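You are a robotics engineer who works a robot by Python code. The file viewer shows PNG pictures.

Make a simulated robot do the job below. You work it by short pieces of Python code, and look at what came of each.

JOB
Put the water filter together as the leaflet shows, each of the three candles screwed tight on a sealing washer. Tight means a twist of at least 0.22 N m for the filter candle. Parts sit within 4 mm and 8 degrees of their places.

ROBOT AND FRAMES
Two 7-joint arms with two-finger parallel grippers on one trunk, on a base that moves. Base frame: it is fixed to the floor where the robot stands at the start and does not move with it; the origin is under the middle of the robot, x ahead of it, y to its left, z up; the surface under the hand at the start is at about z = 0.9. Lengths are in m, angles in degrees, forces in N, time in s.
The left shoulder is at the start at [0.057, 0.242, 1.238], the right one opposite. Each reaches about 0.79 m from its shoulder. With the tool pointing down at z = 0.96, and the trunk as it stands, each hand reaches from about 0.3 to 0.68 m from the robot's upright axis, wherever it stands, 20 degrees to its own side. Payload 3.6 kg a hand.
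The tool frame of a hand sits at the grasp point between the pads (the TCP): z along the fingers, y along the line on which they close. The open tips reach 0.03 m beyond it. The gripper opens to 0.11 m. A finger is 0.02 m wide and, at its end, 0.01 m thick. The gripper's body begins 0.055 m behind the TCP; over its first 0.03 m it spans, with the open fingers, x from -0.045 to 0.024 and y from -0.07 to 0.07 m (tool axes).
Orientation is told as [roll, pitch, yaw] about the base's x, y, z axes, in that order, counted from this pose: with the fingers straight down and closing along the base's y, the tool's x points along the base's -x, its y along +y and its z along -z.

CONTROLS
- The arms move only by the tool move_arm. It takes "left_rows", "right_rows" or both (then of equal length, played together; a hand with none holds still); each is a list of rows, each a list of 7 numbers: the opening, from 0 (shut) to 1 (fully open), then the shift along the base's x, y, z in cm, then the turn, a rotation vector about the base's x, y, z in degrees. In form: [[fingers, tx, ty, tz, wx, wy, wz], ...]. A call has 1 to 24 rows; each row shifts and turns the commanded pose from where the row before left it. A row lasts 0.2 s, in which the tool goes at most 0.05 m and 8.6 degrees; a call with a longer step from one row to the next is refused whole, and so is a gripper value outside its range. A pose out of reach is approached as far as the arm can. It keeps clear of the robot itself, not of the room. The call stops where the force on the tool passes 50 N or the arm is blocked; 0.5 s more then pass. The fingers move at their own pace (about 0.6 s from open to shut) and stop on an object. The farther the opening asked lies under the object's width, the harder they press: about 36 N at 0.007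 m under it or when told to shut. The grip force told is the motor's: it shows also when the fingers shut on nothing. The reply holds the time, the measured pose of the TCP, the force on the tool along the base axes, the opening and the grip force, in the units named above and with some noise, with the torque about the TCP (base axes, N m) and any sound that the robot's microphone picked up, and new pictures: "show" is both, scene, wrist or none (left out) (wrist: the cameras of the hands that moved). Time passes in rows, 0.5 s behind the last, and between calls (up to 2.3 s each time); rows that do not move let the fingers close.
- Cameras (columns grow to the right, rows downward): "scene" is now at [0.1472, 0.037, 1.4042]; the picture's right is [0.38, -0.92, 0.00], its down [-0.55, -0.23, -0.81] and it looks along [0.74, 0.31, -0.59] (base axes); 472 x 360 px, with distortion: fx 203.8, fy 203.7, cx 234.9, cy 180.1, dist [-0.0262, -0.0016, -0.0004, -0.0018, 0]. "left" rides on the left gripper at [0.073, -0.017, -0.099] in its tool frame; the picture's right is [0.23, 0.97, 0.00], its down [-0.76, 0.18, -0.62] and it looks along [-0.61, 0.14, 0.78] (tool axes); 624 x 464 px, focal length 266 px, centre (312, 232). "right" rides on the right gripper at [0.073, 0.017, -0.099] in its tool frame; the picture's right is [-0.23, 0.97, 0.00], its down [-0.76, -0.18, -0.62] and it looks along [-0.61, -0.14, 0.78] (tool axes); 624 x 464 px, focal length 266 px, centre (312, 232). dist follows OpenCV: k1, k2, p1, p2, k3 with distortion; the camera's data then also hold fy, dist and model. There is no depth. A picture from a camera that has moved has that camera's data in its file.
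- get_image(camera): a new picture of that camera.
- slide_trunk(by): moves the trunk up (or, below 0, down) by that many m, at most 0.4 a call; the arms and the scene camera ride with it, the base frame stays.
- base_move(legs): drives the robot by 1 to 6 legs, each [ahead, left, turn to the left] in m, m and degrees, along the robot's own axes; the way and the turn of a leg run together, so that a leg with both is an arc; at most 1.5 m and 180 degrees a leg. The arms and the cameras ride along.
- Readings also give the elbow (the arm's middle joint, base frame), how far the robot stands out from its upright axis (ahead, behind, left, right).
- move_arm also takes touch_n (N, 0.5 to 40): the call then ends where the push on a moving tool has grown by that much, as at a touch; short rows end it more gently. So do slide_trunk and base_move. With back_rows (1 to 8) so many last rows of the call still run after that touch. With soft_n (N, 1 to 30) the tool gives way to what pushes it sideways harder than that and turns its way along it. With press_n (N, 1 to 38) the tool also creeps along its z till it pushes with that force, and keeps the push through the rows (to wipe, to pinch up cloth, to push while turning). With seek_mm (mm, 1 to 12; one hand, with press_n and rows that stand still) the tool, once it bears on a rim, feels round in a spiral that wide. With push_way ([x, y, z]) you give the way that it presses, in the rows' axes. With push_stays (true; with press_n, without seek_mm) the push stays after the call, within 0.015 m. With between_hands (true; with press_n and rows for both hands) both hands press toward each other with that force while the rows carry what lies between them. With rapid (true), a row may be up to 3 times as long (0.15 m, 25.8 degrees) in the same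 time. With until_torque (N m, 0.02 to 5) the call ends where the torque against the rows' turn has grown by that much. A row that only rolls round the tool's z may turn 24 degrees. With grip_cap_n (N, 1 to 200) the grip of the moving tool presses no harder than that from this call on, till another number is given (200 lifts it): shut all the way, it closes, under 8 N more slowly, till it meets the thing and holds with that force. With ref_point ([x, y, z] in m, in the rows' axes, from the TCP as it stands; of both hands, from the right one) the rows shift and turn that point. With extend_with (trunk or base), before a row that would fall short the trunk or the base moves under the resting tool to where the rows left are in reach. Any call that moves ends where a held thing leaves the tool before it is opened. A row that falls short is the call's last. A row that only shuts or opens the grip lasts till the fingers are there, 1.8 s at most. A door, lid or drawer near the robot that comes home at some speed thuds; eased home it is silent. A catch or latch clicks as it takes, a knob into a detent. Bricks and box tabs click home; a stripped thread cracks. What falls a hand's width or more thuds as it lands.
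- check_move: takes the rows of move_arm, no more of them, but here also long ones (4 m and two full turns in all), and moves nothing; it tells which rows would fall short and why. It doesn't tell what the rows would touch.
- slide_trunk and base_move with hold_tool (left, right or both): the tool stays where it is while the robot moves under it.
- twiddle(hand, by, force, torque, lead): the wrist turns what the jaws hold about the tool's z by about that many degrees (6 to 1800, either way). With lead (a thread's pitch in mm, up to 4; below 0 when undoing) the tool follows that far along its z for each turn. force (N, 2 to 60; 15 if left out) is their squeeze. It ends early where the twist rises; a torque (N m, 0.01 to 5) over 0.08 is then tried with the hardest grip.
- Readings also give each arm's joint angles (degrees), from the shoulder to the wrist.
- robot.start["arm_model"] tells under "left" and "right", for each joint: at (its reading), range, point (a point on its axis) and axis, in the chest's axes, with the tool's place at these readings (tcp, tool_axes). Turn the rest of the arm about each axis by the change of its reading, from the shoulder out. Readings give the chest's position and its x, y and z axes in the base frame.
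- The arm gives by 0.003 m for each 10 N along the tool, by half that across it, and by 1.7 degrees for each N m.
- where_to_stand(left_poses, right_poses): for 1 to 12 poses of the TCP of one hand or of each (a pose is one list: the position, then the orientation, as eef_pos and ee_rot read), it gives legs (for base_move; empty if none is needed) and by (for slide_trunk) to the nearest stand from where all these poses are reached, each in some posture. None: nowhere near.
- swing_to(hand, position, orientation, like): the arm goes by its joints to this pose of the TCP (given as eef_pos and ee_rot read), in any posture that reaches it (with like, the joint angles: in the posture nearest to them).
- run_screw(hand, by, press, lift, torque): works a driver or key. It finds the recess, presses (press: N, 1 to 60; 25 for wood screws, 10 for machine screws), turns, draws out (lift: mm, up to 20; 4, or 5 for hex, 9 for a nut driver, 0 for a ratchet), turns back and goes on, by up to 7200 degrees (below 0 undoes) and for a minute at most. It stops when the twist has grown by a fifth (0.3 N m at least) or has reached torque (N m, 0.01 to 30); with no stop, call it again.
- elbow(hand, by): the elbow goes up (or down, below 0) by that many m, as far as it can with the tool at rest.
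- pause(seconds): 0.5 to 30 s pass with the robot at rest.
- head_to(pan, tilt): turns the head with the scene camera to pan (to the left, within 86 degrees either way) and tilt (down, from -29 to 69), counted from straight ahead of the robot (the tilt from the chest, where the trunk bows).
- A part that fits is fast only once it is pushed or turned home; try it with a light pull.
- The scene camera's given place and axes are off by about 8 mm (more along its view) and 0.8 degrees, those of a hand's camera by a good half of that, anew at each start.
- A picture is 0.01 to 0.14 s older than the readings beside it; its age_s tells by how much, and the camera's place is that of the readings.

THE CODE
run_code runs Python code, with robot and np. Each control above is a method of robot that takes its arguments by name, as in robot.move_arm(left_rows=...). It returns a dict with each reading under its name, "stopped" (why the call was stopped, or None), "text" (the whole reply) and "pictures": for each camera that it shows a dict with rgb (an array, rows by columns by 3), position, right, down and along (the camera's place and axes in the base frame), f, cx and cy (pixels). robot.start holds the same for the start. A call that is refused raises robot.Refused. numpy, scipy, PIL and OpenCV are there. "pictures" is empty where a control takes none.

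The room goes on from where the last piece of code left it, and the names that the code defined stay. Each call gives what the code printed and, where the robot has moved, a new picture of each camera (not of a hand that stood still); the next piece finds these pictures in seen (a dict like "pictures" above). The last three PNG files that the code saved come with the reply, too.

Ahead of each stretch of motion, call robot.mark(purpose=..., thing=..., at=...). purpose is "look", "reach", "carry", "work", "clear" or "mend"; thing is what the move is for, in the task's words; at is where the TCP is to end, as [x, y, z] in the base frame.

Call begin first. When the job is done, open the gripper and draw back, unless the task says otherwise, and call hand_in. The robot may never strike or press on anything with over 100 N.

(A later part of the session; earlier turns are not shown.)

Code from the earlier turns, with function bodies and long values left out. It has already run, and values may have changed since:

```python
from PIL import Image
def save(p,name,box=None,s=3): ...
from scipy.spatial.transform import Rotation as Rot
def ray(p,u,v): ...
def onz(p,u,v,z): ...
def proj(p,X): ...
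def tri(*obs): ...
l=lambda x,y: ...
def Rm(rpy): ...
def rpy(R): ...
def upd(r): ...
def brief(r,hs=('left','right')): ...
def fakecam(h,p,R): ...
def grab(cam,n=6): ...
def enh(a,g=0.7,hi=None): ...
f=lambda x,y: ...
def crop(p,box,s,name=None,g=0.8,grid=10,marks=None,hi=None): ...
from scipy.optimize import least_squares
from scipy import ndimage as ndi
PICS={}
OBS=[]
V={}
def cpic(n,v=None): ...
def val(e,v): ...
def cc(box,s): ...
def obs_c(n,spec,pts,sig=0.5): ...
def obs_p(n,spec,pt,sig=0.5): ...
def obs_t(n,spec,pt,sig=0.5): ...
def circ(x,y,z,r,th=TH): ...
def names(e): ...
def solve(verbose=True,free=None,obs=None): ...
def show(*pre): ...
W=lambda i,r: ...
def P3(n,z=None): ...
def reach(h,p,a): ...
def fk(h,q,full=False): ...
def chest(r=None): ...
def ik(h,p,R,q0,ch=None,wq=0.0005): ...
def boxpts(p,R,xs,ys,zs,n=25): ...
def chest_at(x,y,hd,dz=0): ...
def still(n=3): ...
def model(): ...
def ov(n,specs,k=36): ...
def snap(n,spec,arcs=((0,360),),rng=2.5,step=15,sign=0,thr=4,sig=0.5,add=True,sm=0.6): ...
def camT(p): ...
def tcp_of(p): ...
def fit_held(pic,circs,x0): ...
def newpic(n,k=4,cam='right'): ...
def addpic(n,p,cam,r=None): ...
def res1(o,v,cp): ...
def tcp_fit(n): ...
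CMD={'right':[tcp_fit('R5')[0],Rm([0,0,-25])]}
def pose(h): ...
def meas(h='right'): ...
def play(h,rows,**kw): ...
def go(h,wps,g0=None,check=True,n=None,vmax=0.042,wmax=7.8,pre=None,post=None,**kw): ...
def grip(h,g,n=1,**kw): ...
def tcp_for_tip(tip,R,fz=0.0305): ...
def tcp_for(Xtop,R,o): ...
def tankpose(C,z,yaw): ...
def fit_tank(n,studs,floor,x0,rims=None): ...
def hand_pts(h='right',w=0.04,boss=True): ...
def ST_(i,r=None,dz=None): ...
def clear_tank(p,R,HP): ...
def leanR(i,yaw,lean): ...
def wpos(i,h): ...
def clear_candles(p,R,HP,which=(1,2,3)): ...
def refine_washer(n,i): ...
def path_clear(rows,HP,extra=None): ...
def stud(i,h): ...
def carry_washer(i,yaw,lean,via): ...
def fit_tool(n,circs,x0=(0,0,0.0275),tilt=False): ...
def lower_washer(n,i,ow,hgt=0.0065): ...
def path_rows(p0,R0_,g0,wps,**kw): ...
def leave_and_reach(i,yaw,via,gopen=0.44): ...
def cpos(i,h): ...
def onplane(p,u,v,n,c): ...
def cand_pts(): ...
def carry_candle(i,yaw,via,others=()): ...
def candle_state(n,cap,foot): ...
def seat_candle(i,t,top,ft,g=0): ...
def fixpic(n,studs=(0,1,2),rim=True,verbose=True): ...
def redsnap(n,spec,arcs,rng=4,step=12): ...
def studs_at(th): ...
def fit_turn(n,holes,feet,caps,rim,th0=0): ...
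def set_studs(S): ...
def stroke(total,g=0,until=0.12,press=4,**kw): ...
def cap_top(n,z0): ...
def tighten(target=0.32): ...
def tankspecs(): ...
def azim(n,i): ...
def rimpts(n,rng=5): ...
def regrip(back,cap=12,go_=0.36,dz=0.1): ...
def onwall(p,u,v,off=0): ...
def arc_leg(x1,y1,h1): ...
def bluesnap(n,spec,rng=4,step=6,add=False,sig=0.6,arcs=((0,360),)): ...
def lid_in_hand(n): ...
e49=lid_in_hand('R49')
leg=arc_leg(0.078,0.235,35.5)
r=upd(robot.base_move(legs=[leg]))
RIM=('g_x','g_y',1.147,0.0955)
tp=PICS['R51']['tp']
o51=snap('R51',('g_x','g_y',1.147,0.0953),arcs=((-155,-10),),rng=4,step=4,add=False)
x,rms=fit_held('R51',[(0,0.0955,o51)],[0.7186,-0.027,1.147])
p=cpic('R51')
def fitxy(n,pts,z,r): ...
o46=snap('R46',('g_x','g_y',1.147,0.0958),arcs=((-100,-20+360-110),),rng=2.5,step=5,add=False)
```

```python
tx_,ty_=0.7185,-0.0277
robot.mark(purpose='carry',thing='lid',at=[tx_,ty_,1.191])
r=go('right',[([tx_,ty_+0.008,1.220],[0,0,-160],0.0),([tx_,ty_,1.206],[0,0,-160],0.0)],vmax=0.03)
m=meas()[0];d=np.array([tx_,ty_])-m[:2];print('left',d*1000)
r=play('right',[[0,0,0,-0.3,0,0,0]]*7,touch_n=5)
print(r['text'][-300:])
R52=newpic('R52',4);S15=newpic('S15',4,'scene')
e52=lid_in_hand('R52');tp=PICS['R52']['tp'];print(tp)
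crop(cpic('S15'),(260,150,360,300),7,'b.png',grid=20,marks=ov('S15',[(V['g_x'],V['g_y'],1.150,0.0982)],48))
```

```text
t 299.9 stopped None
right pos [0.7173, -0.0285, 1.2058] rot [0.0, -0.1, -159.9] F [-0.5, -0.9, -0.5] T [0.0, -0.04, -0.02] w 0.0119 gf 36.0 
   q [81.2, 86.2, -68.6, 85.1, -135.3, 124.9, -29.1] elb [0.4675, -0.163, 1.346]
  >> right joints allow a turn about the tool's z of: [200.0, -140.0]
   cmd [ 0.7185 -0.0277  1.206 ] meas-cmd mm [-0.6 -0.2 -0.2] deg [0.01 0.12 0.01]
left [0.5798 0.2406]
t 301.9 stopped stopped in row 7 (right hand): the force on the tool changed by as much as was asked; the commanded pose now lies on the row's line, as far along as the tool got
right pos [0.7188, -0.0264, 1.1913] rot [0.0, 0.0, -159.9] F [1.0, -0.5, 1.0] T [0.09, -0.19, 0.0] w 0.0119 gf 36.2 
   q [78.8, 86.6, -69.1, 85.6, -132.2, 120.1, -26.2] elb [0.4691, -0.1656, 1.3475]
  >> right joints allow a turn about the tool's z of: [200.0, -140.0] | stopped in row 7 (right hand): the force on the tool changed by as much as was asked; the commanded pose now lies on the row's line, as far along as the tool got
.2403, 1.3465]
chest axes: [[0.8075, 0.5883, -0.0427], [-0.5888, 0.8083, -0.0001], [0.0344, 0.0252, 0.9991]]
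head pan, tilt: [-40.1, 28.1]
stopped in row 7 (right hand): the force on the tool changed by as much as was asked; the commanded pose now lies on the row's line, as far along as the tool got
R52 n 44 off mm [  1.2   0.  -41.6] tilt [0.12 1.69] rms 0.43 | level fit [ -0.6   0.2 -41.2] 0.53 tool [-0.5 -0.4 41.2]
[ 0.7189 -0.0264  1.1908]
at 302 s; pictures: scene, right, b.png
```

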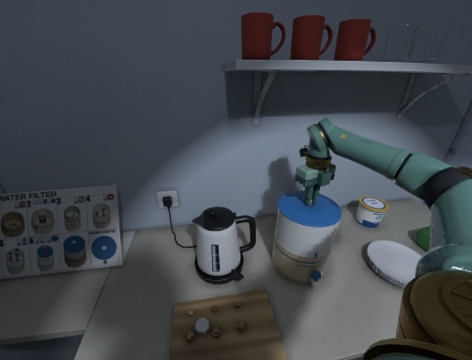

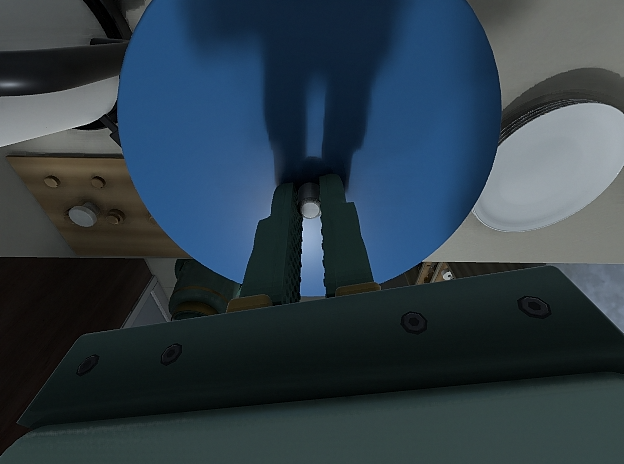

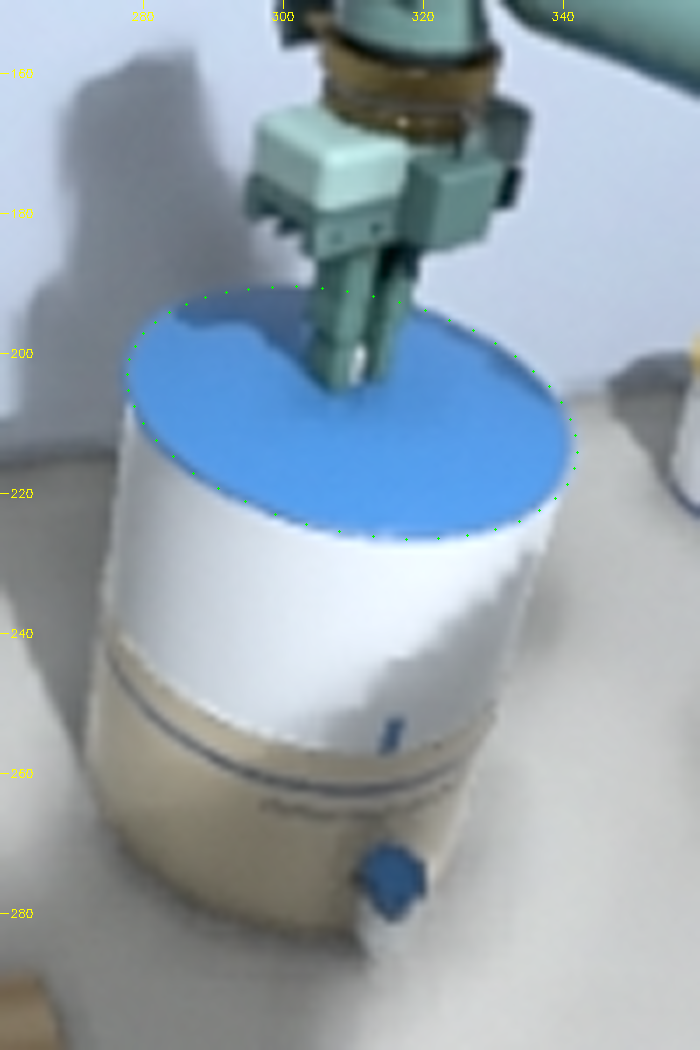

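```python
def edge_profile(n,ref='R51'):
    # edge radius along fixed image rays
    a=PICS[n]['rgbf'];b=ndi.gaussian_filter((a[...,2]-a[...,0])/(a.sum(2)+20),0.6);out={}
    c=np.array([309.,105.])
    for an in range(-35,216,10):
        d=np.array([np.cos(np.radians(an)),np.sin(np.radians(an))]);ts=np.arange(178,205,0.05);xy=c+ts[:,None]*d
        pr=ndi.map_coordinates(b,[xy[:,1],xy[:,0]],order=1,mode='nearest')
        hi=pr[:60].mean();lo=pr[-60:].mean()
        if hi-lo>0.1: out[an]=ts[np.argmax(pr<(hi+lo)/2)]
    return out
ps_=[edge_profile(n) for n in('R49','R50','R51','R52')]
for an in range(-35,216,10): print(an,[round(q.get(an,np.nan),1) for q in ps_])
A_=np.hstack([crop(cpic(n),(285,170,335,305),6,grid=10) for n in('R51','R52')]);Image.fromarray(A_).save('a.png')
crop(cpic('S15'),(270,180,350,245),12,'b.png',grid=10)
```

```text
-35 [np.float64(192.1), np.float64(191.4), np.float64(191.3), np.float64(191.5)]
-25 [np.float64(189.6), nan, np.float64(189.7), np.float64(189.8)]
-15 [np.float64(190.6), nan, np.float64(190.8), np.float64(190.8)]
-5 [np.float64(191.4), np.float64(191.4), np.float64(191.5), np.float64(191.5)]
5 [np.float64(192.0), np.float64(192.0), np.float64(192.2), np.float64(192.1)]
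15 [np.float64(192.4), np.float64(192.2), np.float64(192.7), np.float64(192.6)]
25 [np.float64(192.5), np.float64(192.4), nan, np.float64(192.8)]
35 [np.float64(192.4), np.float64(192.2), np.float64(193.4), np.float64(192.5)]
45 [np.float64(192.0), np.float64(191.8), np.float64(192.9), np.float64(192.2)]
55 [np.float64(192.7), np.float64(191.5), np.float64(192.3), np.float64(194.2)]
65 [np.float64(190.8), np.float64(190.6), np.float64(192.0), np.float64(192.7)]
75 [nan, nan, nan, nan]
85 [np.float64(190.6), np.float64(190.9), np.float64(191.3), np.float64(191.3)]
95 [nan, nan, nan, nan]
105 [np.float64(196.3), np.float64(196.3), np.float64(196.2), np.float64(196.2)]
115 [np.float64(191.9), np.float64(193.1), np.float64(193.3), np.float64(193.0)]
125 [np.float64(191.5), np.float64(191.4), np.float64(191.9), np.float64(193.4)]
135 [np.float64(191.9), np.float64(191.9), np.float64(192.8), np.float64(192.3)]
145 [np.float64(192.3), np.float64(192.3), np.float64(193.2), np.float64(192.6)]
155 [np.float64(192.7), np.float64(192.8), np.float64(193.0), np.float64(192.9)]
165 [np.float64(192.6), np.float64(192.8), np.float64(194.0), np.float64(193.6)]
175 [np.float64(192.5), np.float64(193.0), np.float64(194.2), np.float64(192.9)]
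185 [np.float64(192.1), np.float64(192.2), np.float64(192.6), np.float64(192.0)]
195 [np.float64(191.4), np.float64(191.5), np.float64(191.8), np.float64(192.3)]
205 [np.float64(190.7), np.float64(190.8), np.float64(190.9), np.float64(190.6)]
215 [np.float64(194.4), np.float64(193.1), np.float64(193.1), np.float64(192.6)]
at 302 s; pictures: a.png, b.png
```

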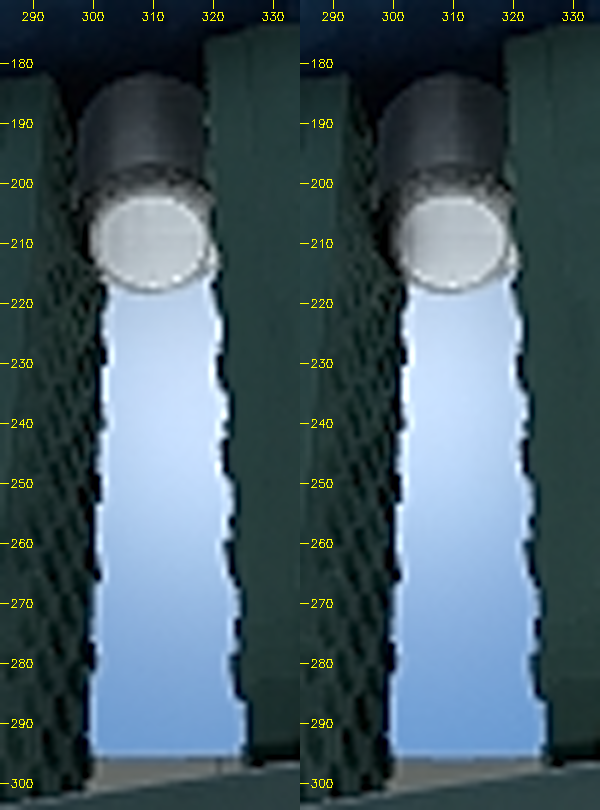

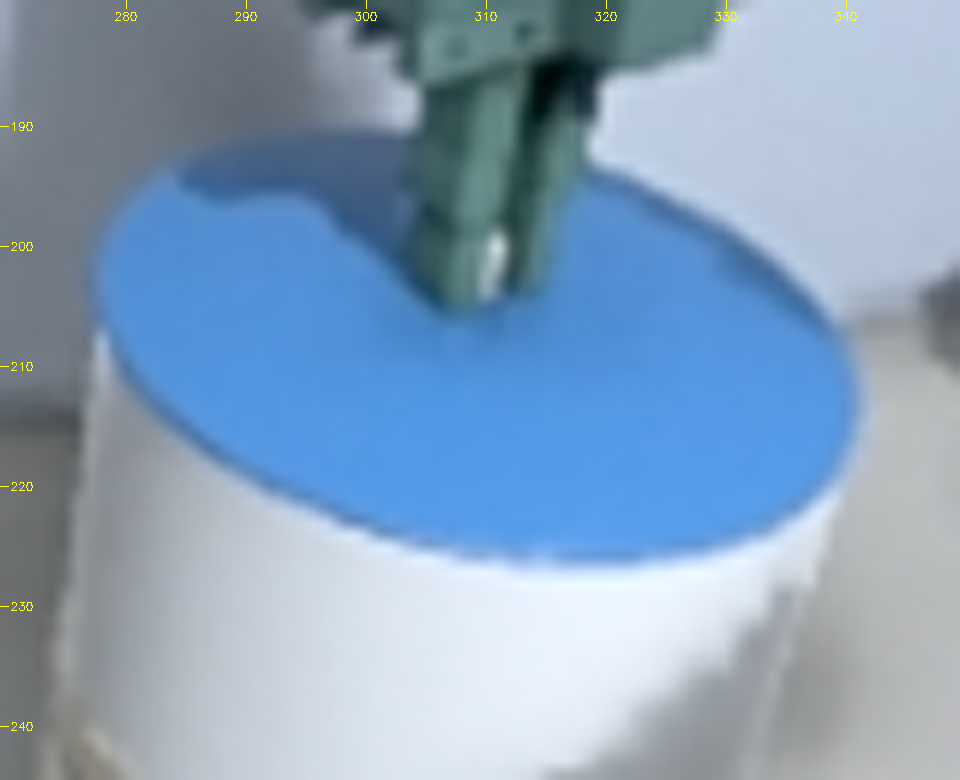

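```python
print([k for k in V if not '.' in k])
K0=(0.501,0.315,0.934,0.0186)
ims=[]
for n in('R52','R47','R30','R37','R42','R43'):
    p=cpic(n);X=np.array(K0[:3])
    if (X-p['position'])@p['along']<0.03: continue
    u,v=proj(p,X[None])[0];print(n,p['position'].round(3),round(u,1),round(v,1))
    if 30<u<594 and 30<v<300:
        ims.append(crop(p,(int(u)-30,int(v)-30,int(u)+30,int(v)+30),8,marks=ov(n,[K0],24)))
Image.fromarray(np.hstack(ims)).save('a.png')
good=[]
for n in PICS:
    if not n.startswith('R'): continue
    p=cpic(n);X=np.array(K0[:3]);d=(X-p['position'])@p['along']
    if d<0.03: continue
    u,v=proj(p,X[None])[0]
    if 20<u<604 and 20<v<280: good.append((round(np.linalg.norm(X-p['position']),3),n,int(u),int(v)))
print(sorted(good)[:12])
ims=[crop(cpic(n),(max(u-40,0),max(v-40,0),max(u-40,0)+80,max(v-40,0)+80),5,marks=ov(n,[K0],24)) for d,n,u,v in sorted(good)[:8] if u<584]
while len(ims)<8: ims.append(ims[-1]*0)
Image.fromarray(np.vstack([np.hstack(ims[:4]),np.hstack(ims[4:8])])).save('b.png')
```

```text
['zb', 'zt', 'w_h', 'w_ro', 'w_ri', 'w1_x', 'w1_y', 'w2_x', 'w2_y', 'w3_x', 'w3_y', 'd_x', 'd_y', 'd_z', 'd_r', 'd_zk', 'k_x', 'k_y', 'k_z', 'n_x', 'n_y', 'n_z', 'n_r', 'c1_x', 'c1_y', 'c2_x', 'c2_y', 'c3_x', 'c3_y', 'c_z', 'c_r', 'c_rk', 'b_x', 'b_y', 'b_z', 'b_r', 'p1_x', 'p1_y', 'p2_x', 'p2_y', 'p_z', 'q1_x', 'q1_y', 'q2_x', 'q2_y', 'q3_x', 'q3_y', 'lt_x', 'lt_y', 'lt_z', 'lt_ro', 'lt_ri', 'tap_x', 'tap_y', 'tap_z', 'fxp', 'fxm', 'fz', 'fyp', 'fym', 'ut_x', 'ut_y', 'ut_z', 'ut_r', 'ut_zb', 'm_x', 'm_y', 'm_z', 'li_x', 'li_y', 'li_zk', 'li_z', 'li_r', 'k_r', 'ut_ri', 'ut_zf', 's0_x', 's0_y', 's0_z', 'b_ri', 'se_z', 'se_ri', 'se_ro', 'lt_zf', 'lt_rc', 'lt_zc', 'se_x', 'se_y', 'd_rk', 'e_x', 'e_y', 'e_z', 'tb_z', 'tb_r', 'tb_zb', 'ks_r', 'tap_r',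 's1_x', 's1_y', 's2_x', 's2_y', 's_r', 's_rh', 'tk_z', 'h0_x', 'h0_y', 'g_x', 'g_y', 'g_z', 'g_zf', 'g_zs', 'g_sh', 't0_x', 't0_y', 't1_x', 't1_y', 't2_x', 't2_y', 'c_zf', 'u1_x', 'u1_y', 'u2_x', 'u2_y', 'u_z', 'u_zb', 'u_r', 'ld_x', 'ld_y', 'ld_z', 'ld_r', 'ld_zt', 'ld_rt', 'ld_zb', 'ld_rb']
R52 [ 0.791 -0.018  1.282] 81.3 217.1
R47 [0.67  0.783 1.32 ] 485.7 252.7
R30 [0.667 0.069 1.3  ] 207.4 -767.1
R37 [0.607 0.331 1.145] 238.7 158.3
R42 [ 0.738 -0.129  1.25 ] 285.5 325.5
R43 [0.593 0.408 1.145] 301.7 200.6
[(np.float64(0.122), 'R13', 445, 164), (np.float64(0.145), 'R27', 513, 125), (np.float64(0.146), 'R12', 423, 136), (np.float64(0.192), 'R3', 273, 268), (np.float64(0.194), 'R8', 522, 220), (np.float64(0.221), 'R38', 233, 171), (np.float64(0.237), 'R37', 238, 158), (np.float64(0.248), 'R43', 301, 200), (np.float64(0.286), 'R17', 76, 223), (np.float64(0.338), 'R16', 127, 180), (np.float64(0.432), 'R2', 224, 108), (np.float64(0.524), 'R45', 185, 278)]
at 302 s; pictures: a.png, b.png
```

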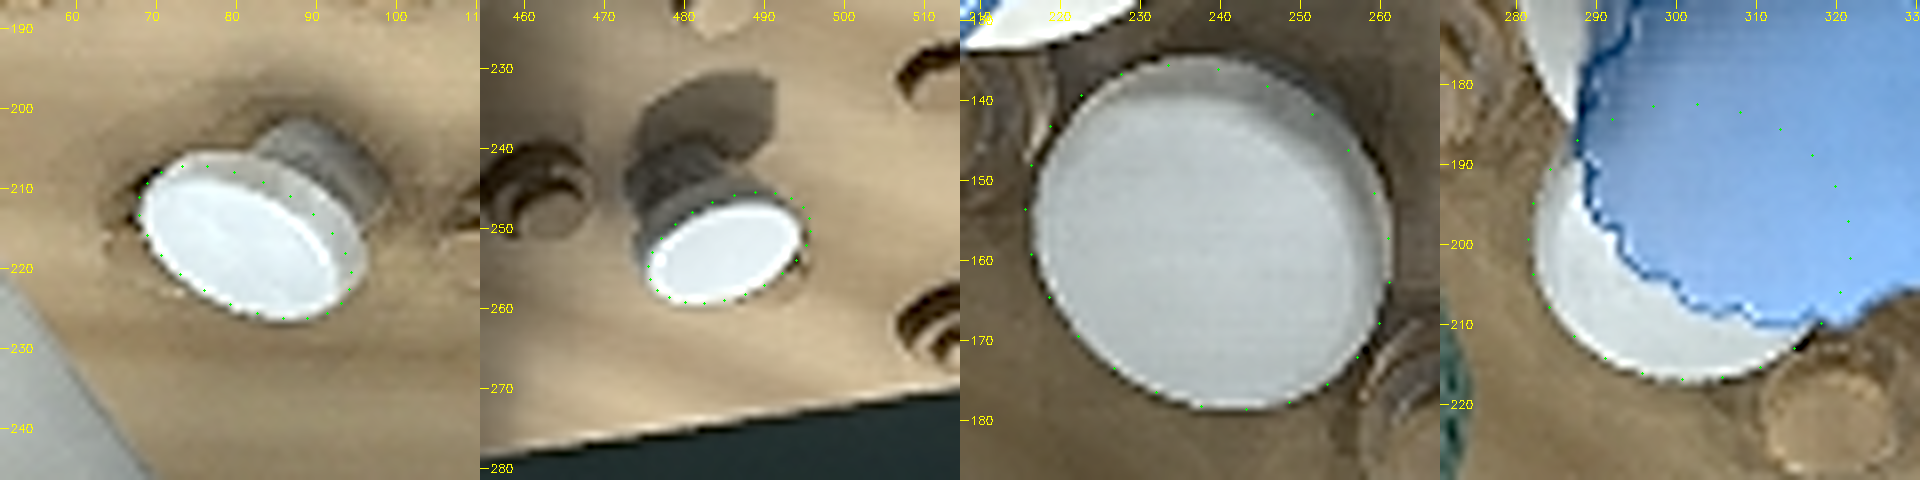

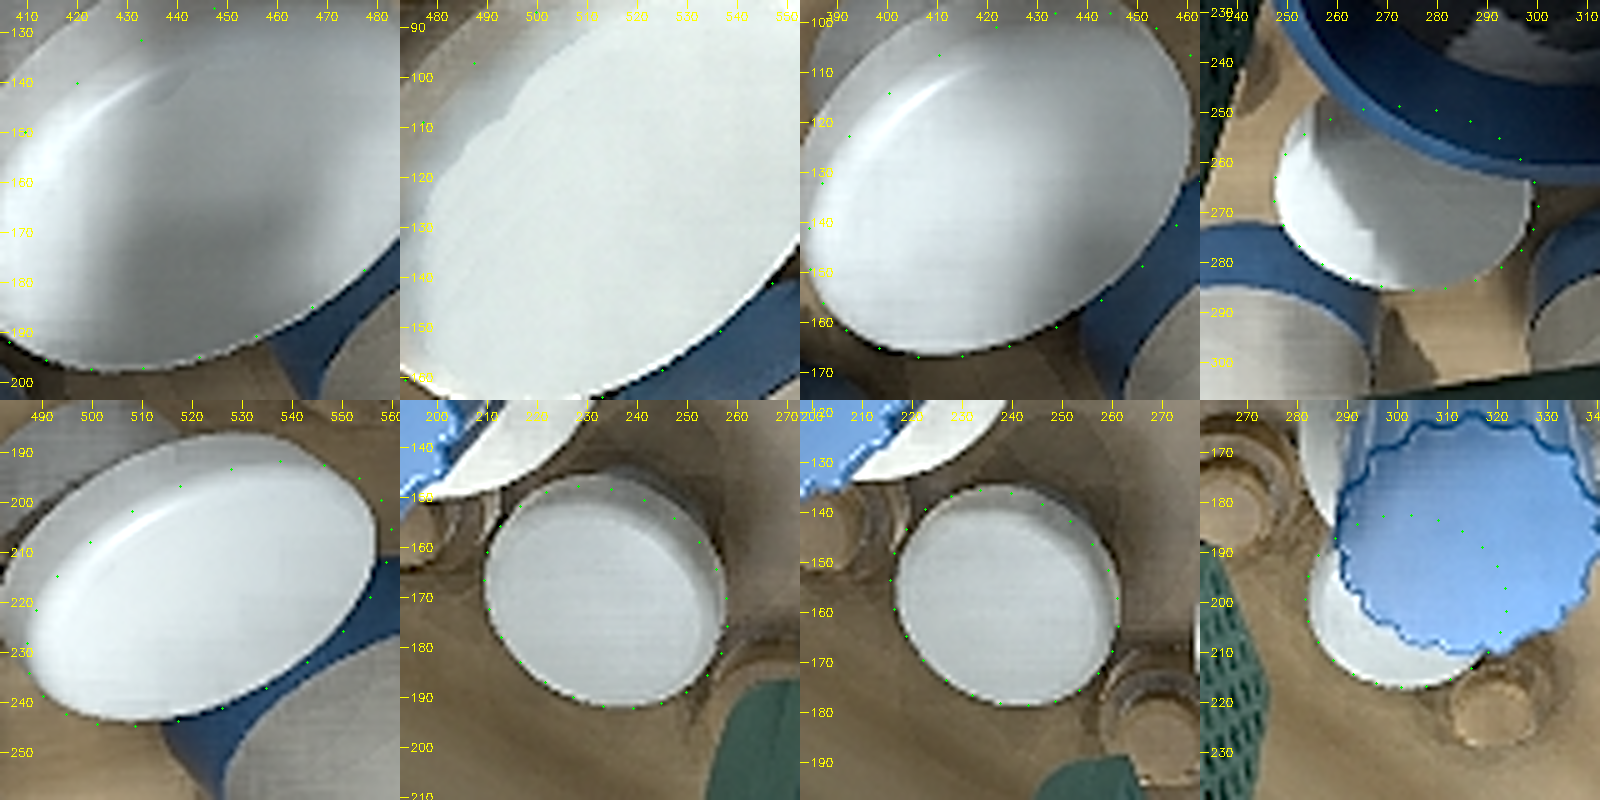

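```python
robot.mark(purpose='clear',thing='lid',at=[0.7188,-0.0264,1.215])
p0=CMD['right'][0].copy();print(p0)
r=play('right',[[0.3,0,0,0,0,0,0],[0.3,0,0,0.2,0,0,0],[0.3,0,0,2.2,0,0,0]])
R53=newpic('R53',4)
crop(cpic('R53'),(0,0,624,464),2,'a.png',grid=50,marks=ov('R53',[(V['g_x'],V['g_y'],1.150,0.0982),(V['g_x'],V['g_y'],1.1749,0.0046)],48))
n0=len(OBS)
e53=bluesnap('R53',(V['g_x'],V['g_y'],1.150,0.0982),6,5)
print(fitxy('R53',e53,1.150,0.0982),fit_held('R53',[(0,0.0982,e53)],[0.7186,-0.027,1.15]),PICS['R53']['tp'])
```

```text
[ 0.7189 -0.0264  1.191 ]
t 303.2 stopped None
right pos [0.7187, -0.0285, 1.2137] rot [0.0, 0.0, -160.0] F [-0.3, 0.5, -0.5] T [0.03, 0.04, -0.01] w 0.0331 gf 0.2 
   q [81.5, 86.0, -67.5, 84.9, -136.6, 126.7, -30.3] elb [0.4696, -0.1649, 1.347]
  >> right joints allow a turn about the tool's z of: [200.0, -140.0]
   cmd [ 0.7189 -0.0264  1.215 ] meas-cmd mm [ 0.1 -1.8 -1.9] deg [ 0.02  0.03 -0.14]
(array([ 0.7194, -0.0264]), np.float64(1.26), array([ 0.7192, -0.0267,  0.0971]), np.float64(0.35)) (array([ 0.7186, -0.0267,  1.1483]), np.float64(0.6114386559967296)) [ 0.7192 -0.0279  1.2126]
at 303 s; pictures: scene, right, a.png
```

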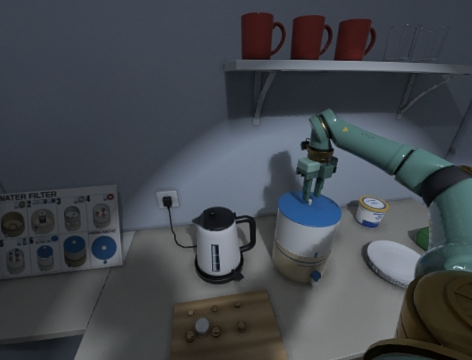

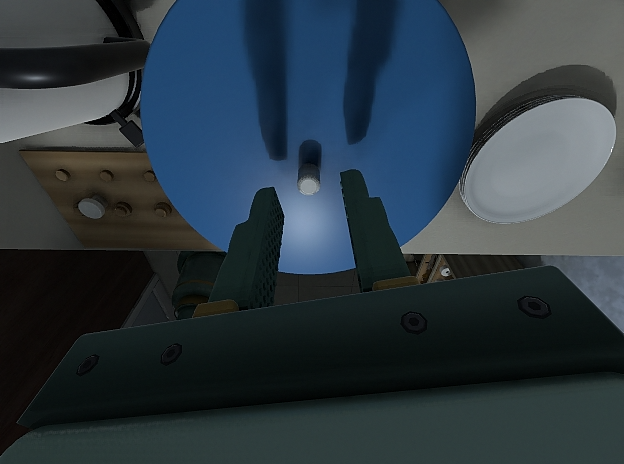

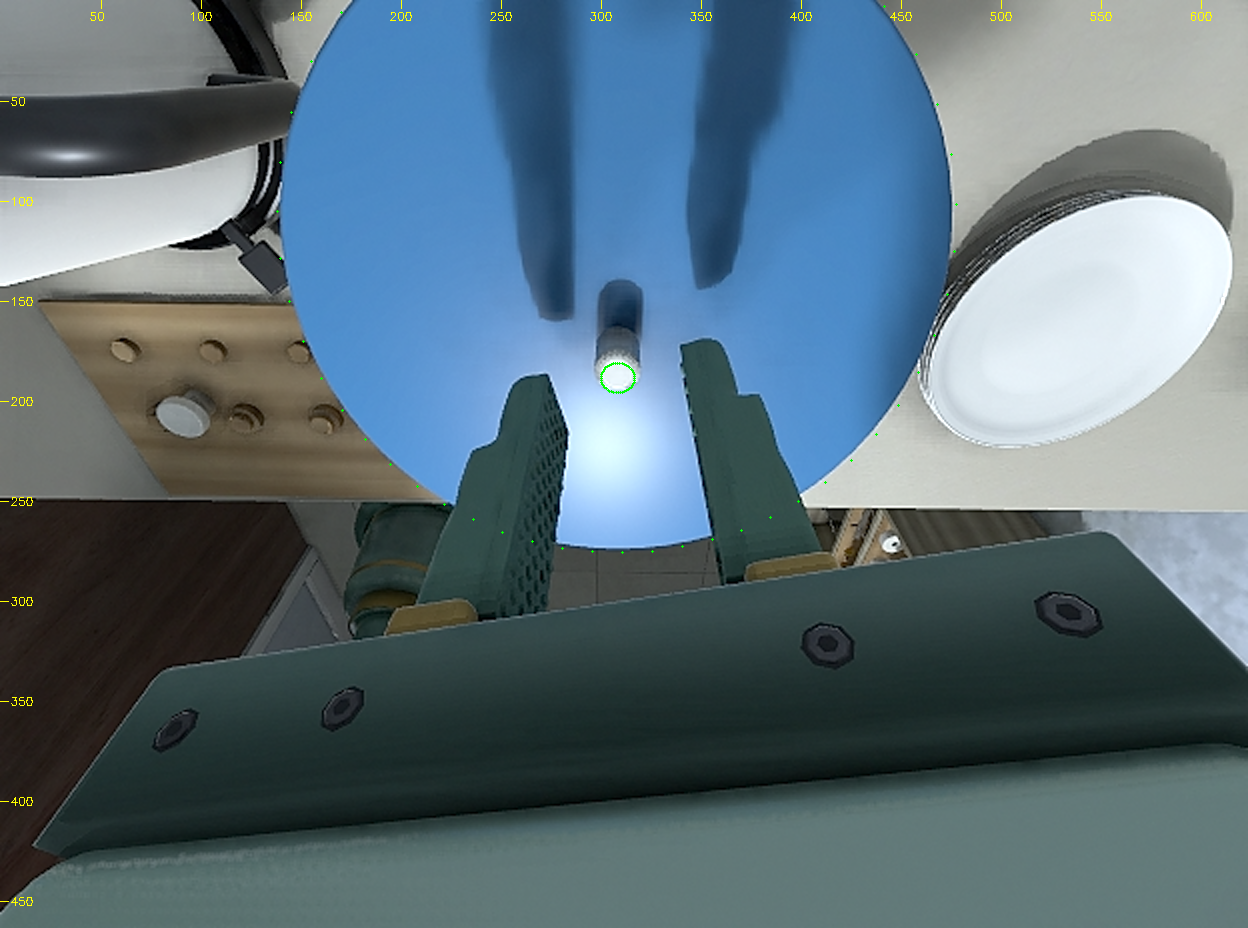

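```python
robot.mark(purpose='reach',thing='lid knob',at=[0.501,0.315,0.952])
r=go('right',[([0.62,0.07,1.222],[0,0,-145],0.4),([0.52,0.24,1.13],[0,0,-112],0.55),([0.501,0.315,1.03],[0,0,-95],0.55),([0.501,0.315,0.982],[0,0,-92],0.55)])
R54=newpic('R54',4)
crop(cpic('R54'),(180,60,440,300),4,'a.png',grid=20,marks=ov('R54',[(0.501,0.315,0.935,0.0175),(0.501,0.315,0.927,0.0182),(0.501,0.315,0.908,0.011)],36))
```

```text
t 306.7 stopped None
right pos [0.5004, 0.3154, 0.9817] rot [0.1, -0.2, -92.2] F [0.3, 0.2, 0.3] T [-0.03, 0.02, -0.01] w 0.061 gf 0.0 
   q [60.3, 42.1, -83.2, 107.1, -147.9, 99.7, -17.1] elb [0.5322, 0.0309, 1.2198]
  >> right joints allow a turn about the tool's z of: [200.0, -180.0]
   cmd [0.501 0.315 0.982] meas-cmd mm [ 0.2 -0.2 -0.3] deg [-0.14 -0.14 -0.26]
at 307 s; pictures: scene, right, a.png
```

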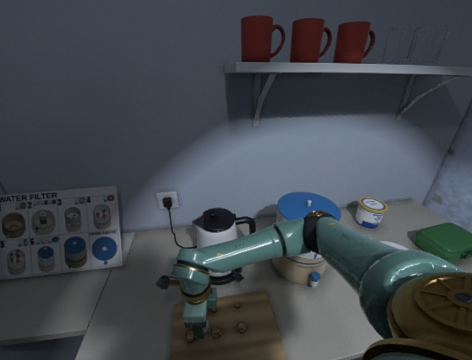

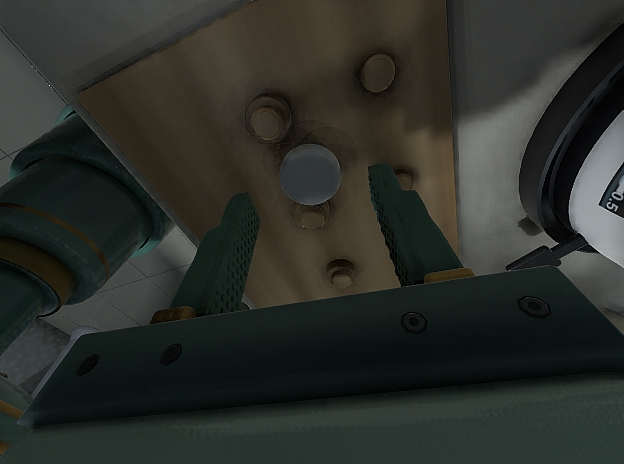

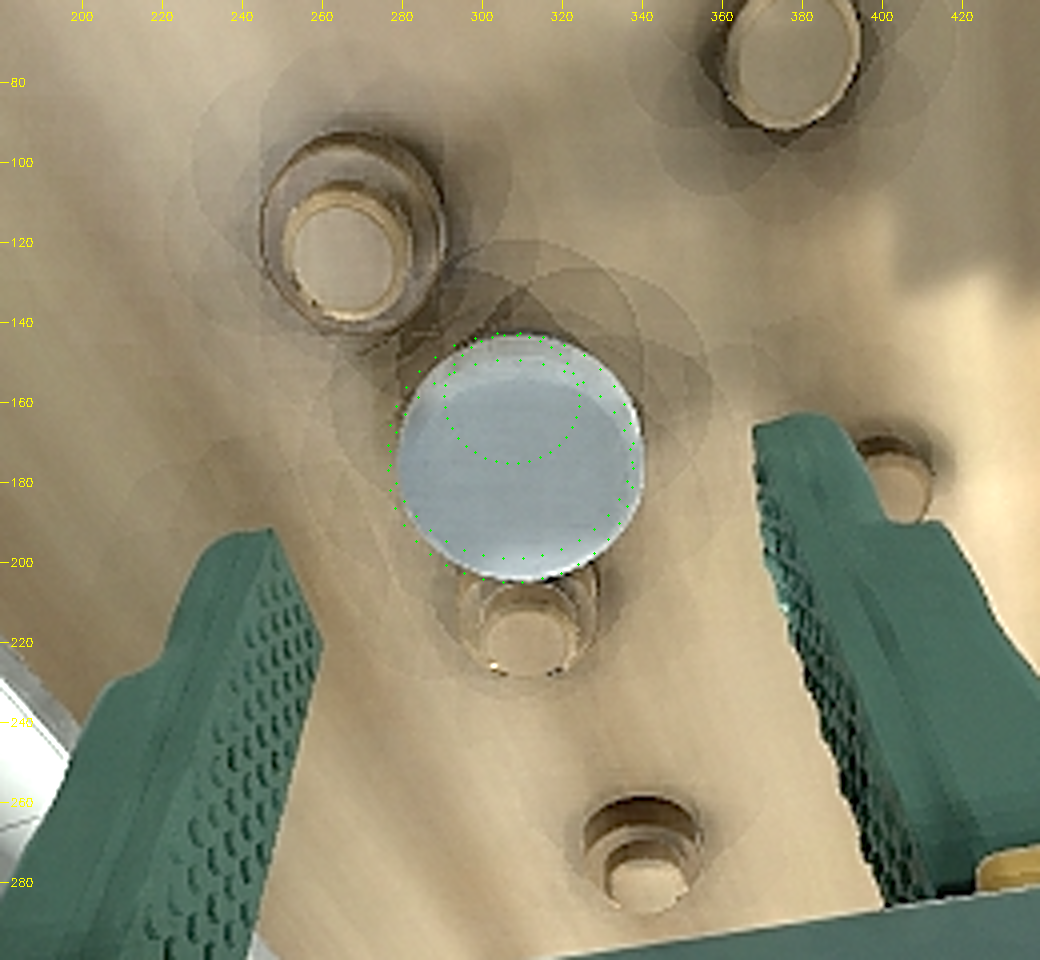

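```python
o54=snap('R54',(0.502,0.315,0.9335,0.0178),arcs=((170,360),),rng=3,step=10,add=False)
f=fitxy('R54',o54,0.9335,0.018);print(f,PICS['R54']['tp'],CMD['right'][0])
d=f[0]-PICS['R54']['tp'][:2];print(d*1000)
assert np.linalg.norm(d)<0.003
tg=np.r_[CMD['right'][0][:2]+d,0.952]
robot.mark(purpose='reach',thing='lid knob',at=[float(a) for a in tg])
r=go('right',[(tg,[0,0,-92],0.48)],n=4,touch_n=5)
if not r['stopped']:
    r=grip('right',0.0,grip_cap_n=200)
    R55=newpic('R55',4)
    crop(cpic('R55'),(180,80,440,320),4,'a.png',grid=20)
```

```text
(array([0.5023, 0.3146]), np.float64(0.07), array([0.5023, 0.3145, 0.0179]), np.float64(0.1)) [0.5021 0.3141 0.9816] [0.501 0.315 0.982]
[0.2144 0.4842]
t 308.3 stopped None
right pos [0.5015, 0.3148, 0.9511] rot [0.0, -0.2, -92.2] F [-0.6, 0.8, 0.0] T [0.01, -0.06, -0.02] w 0.053 gf 0.0 
   q [57.2, 40.6, -83.8, 103.1, -148.9, 95.8, -16.9] elb [0.523, 0.0335, 1.209]
  >> right joints allow a turn about the tool's z of: [200.0, -180.0]
   cmd [0.5012 0.3155 0.952 ] meas-cmd mm [ 0.1 -0.7 -0.8] deg [-0.2  -0.11 -0.21]
t 309.4 stopped None
right pos [0.5014, 0.3148, 0.9509] rot [0.0, -0.3, -92.2] F [0.6, 0.0, 0.4] T [0.02, 0.02, 0.0] w 0.0341 gf 36.0 
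   q [57.2, 40.6, -83.8, 103.0, -148.8, 95.7, -16.9] elb [0.523, 0.0335, 1.209]
  >> right joints allow a turn about the tool's z of: [200.0, -180.0]
   cmd [0.5012 0.3155 0.952 ] meas-cmd mm [ 0.  -0.7 -0.9] deg [-0.27 -0.09 -0.2 ]
at 309 s; pictures: scene, right, a.png
```

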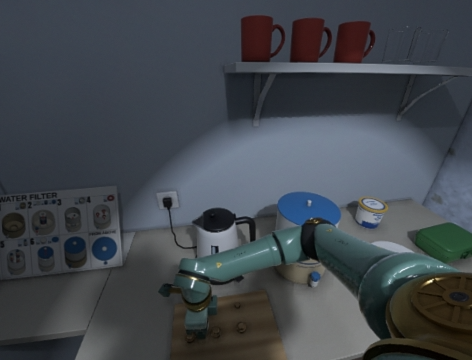

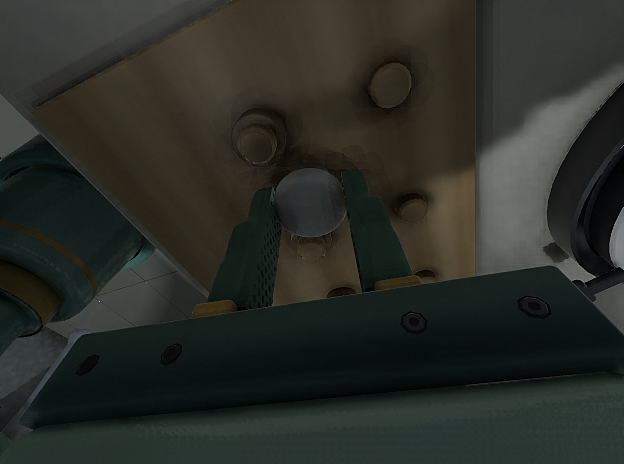

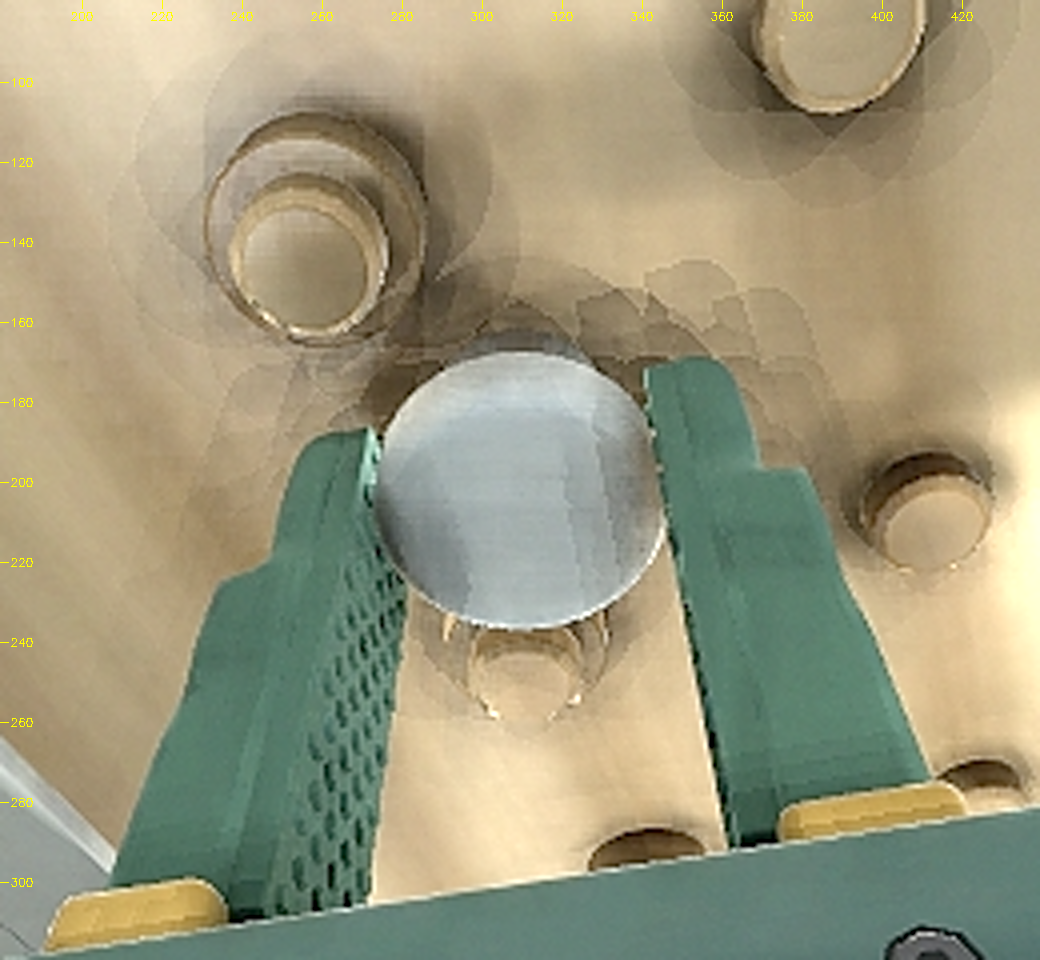

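```python
robot.mark(purpose='carry',thing='lid knob',at=[0.7186,-0.027,1.228])
p0=CMD['right'][0].copy()
r=go('right',[([p0[0],p0[1],1.03],[0,0,-94],0.0),([0.52,0.24,1.16],[0,0,-102],0.0),([0.61,0.085,1.24],[0,0,-114],0.0),([0.7186,-0.027,1.236],[0,0,-125],0.0),([0.7186,-0.027,1.228],[0,0,-125],0.0)],pre=[[0,0,0,0.6,0,0,0]])
R56=newpic('R56',6)
gx,gy=0.7186,-0.027
crop(cpic('R56'),(230,110,390,260),6,'a.png',grid=10,marks=ov('R56',[(gx,gy,1.1745,0.0046),(gx,gy,1.159,0.0067)],36))
e56=bluesnap('R56',(gx,gy,1.149,0.0982),6,4)
print(len(e56),fit_held('R56',[(0,0.0982,e56)],[gx,gy,1.15]),PICS['R56']['tp'])
crop(cpic('R56'),(0,0,624,464),2,'b.png',grid=50,marks=[e56])
```

```text
t 313.2 stopped None
right pos [0.7181, -0.0273, 1.2273] rot [-0.1, -0.1, -124.8] F [0.3, 0.3, -0.7] T [0.01, 0.0, 0.01] w 0.0341 gf 35.8 
   q [87.9, 85.6, -71.4, 84.4, -139.4, 131.0, -68.2] elb [0.4704, -0.1625, 1.3491]
  >> right joints allow a turn about the tool's z of: [240.0, -100.0]
   cmd [ 0.7186 -0.027   1.228 ] meas-cmd mm [-0.5  0.1 -0.7] deg [-0.05  0.14  0.18]
58 (array([ 0.7183, -0.0259,  1.1492]), np.float64(0.24891604561847408)) [ 0.7181 -0.0264  1.2274]
at 313 s; pictures: scene, right, a.png, b.png
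```

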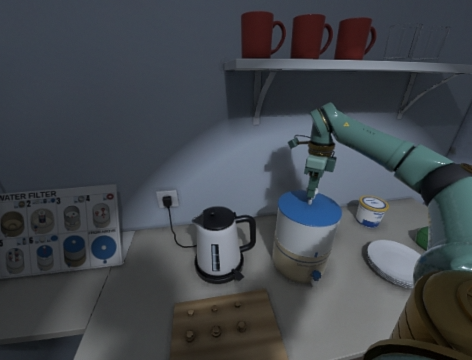

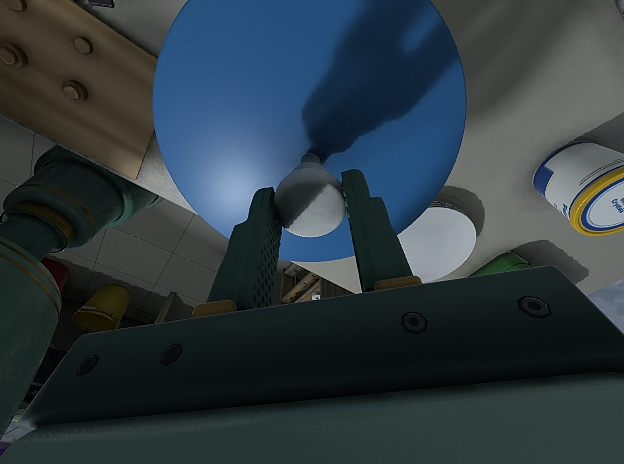

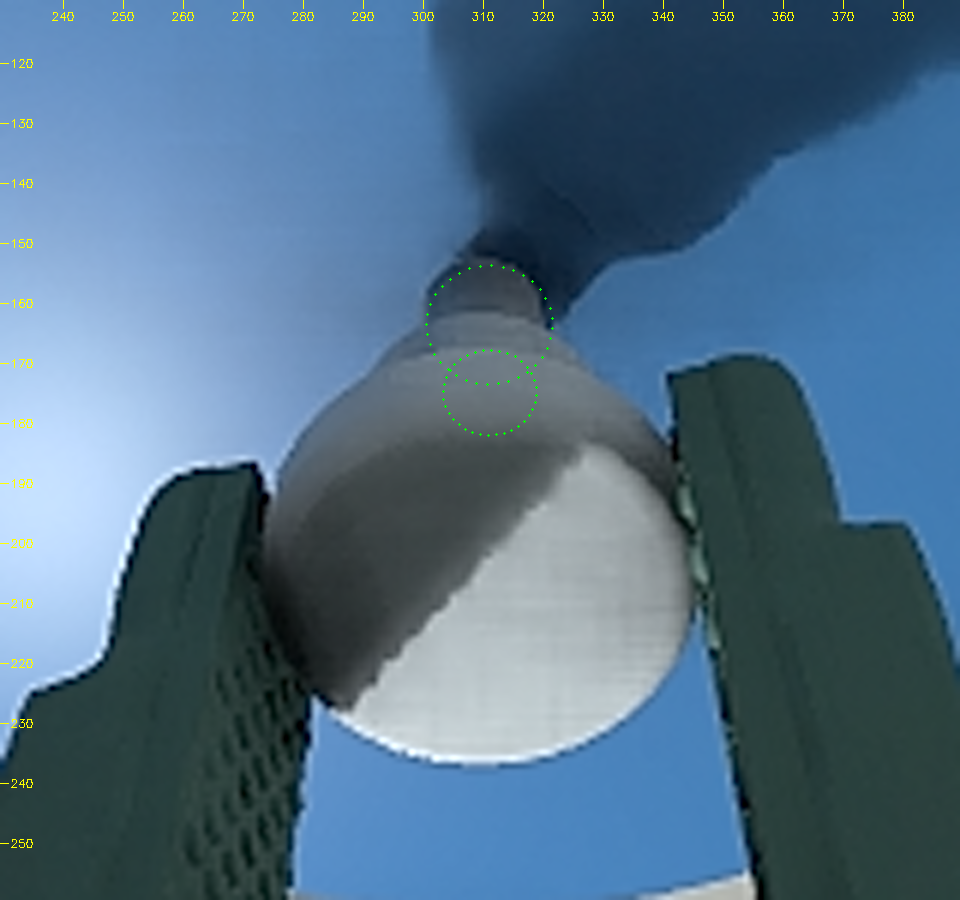

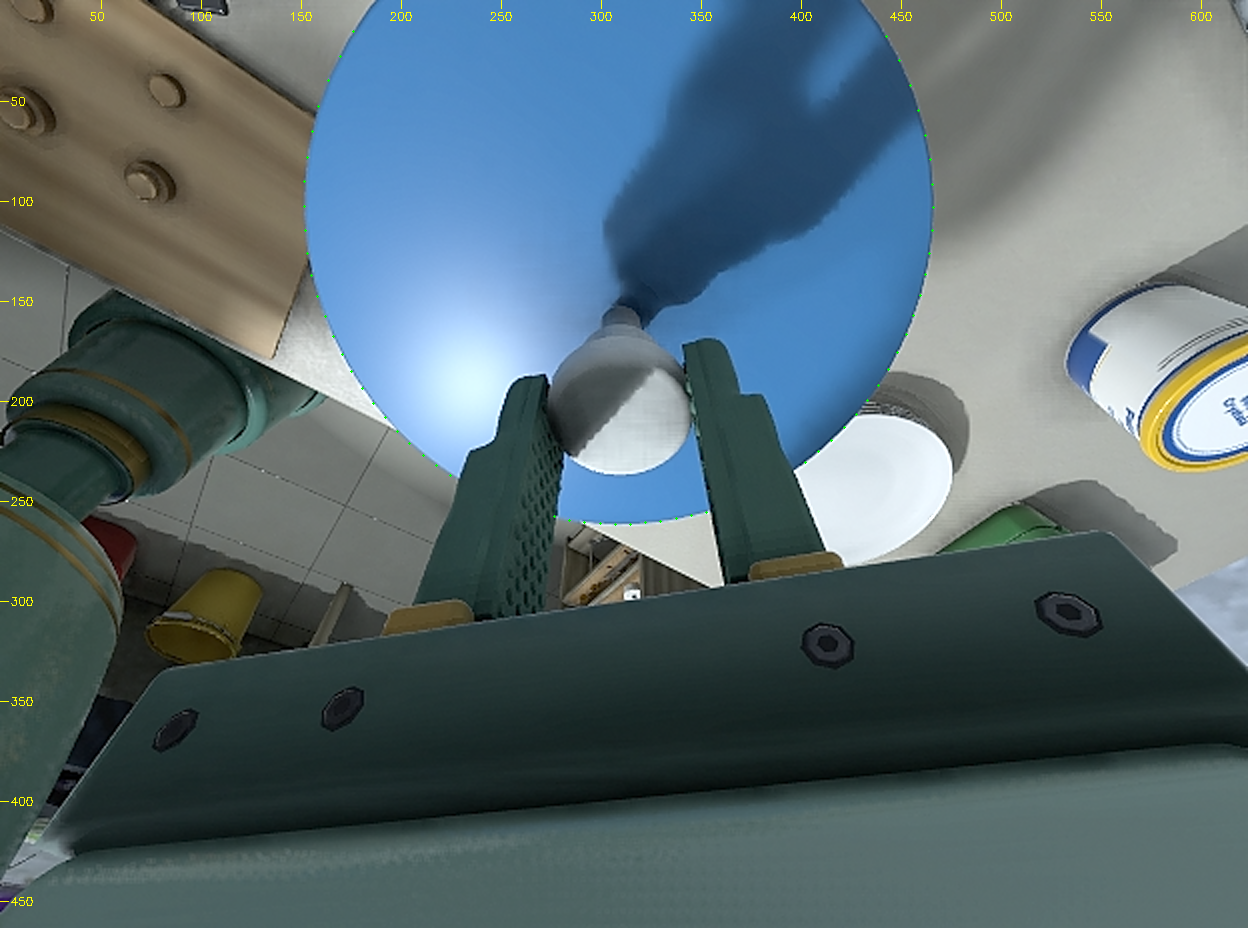

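```python
tp=PICS['R56']['tp'];zk=tp[2]-(0.9514-0.9335)
o56=snap('R56',(tp[0],tp[1],zk,0.0179),arcs=((170,305),),rng=3,step=8,add=False)
kf=fitxy('R56',o56,zk,0.0179);print(kf,len(o56))
print('stem near edge',onz(cpic('R56'),310.3,161.2,tp[2]-0.0435))
d=np.array([0.7183,-0.0259])-kf[0];print('shift mm',d*1000)
assert np.linalg.norm(d)<0.002
robot.mark(purpose='work',thing='lid knob',at=[float(CMD['right'][0][0]+d[0]),float(CMD['right'][0][1]+d[1]),1.202])
r=play('right',[[0,d[0]*100,d[1]*100,-0.4,0,0,0]]+[[0,0,0,-0.3,0,0,0]]*10,touch_n=10)
print(r['text'][-420:])
R57=newpic('R57',4);S16=newpic('S16',4,'scene')
e57=bluesnap('R57',(gx,gy,1.149,0.0982),6,4)
f57=fit_held('R57',[(0,0.0982,e57)],[gx,gy,1.15]);print(f57,PICS['R57']['tp'],'tcp above lid edge',PICS['R57']['tp'][2]-f57[0][2])
crop(cpic('R57'),(230,110,390,260),6,'a.png',grid=10)
crop(cpic('S16'),(270,160,350,245),11,'b.png',grid=10)
```

```text
(array([ 0.7175, -0.0266]), np.float64(0.11), array([ 0.7169, -0.0276,  0.0169]), np.float64(0.09)) 17
stem near edge [ 0.7278 -0.018   1.1839]
shift mm [0.8 0.7]
t 315.9 stopped stopped in row 11 (right hand): the force on the tool changed by as much as was asked; the commanded pose now lies on the row's line, as far along as the tool got
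right pos [0.7183, -0.0277, 1.2032] rot [0.0, 0.0, -124.8] F [-0.4, 0.0, 0.3] T [0.04, 0.01, 0.0] w 0.0341 gf 36.1 
   q [84.0, 86.5, -72.0, 85.4, -134.4, 123.6, -63.5] elb [0.4683, -0.165, 1.3492]
  >> right joints allow a turn about the tool's z of: [230.0, -110.0] | heard: snap | stopped in row 11 (right hand): the force on the tool changed by as much as was asked; the commanded pose now lies on the row's line, as far along as the tool got
bot x, y, heading: [0.077, 0.2299, 36.1]
stands out: [0.467, 0.319, 0.618, 0.648]
chest position: [0.0904, 0.2404, 1.3438]
chest axes: [[0.8075, 0.5882, -0.0434], [-0.5888, 0.8083, -0.0001], [0.035, 0.0256, 0.9991]]
head pan, tilt: [-40.1, 28.1]
heard: snap
stopped in row 11 (right hand): the force on the tool changed by as much as was asked; the commanded pose now lies on the row's line, as far along as the tool got
(array([ 0.7182, -0.0275,  1.1484]), np.float64(0.4460419374652354)) [ 0.7185 -0.0276  1.2018] tcp above lid edge 0.0534494807271495
at 316 s; pictures: scene, right, a.png, b.png
```

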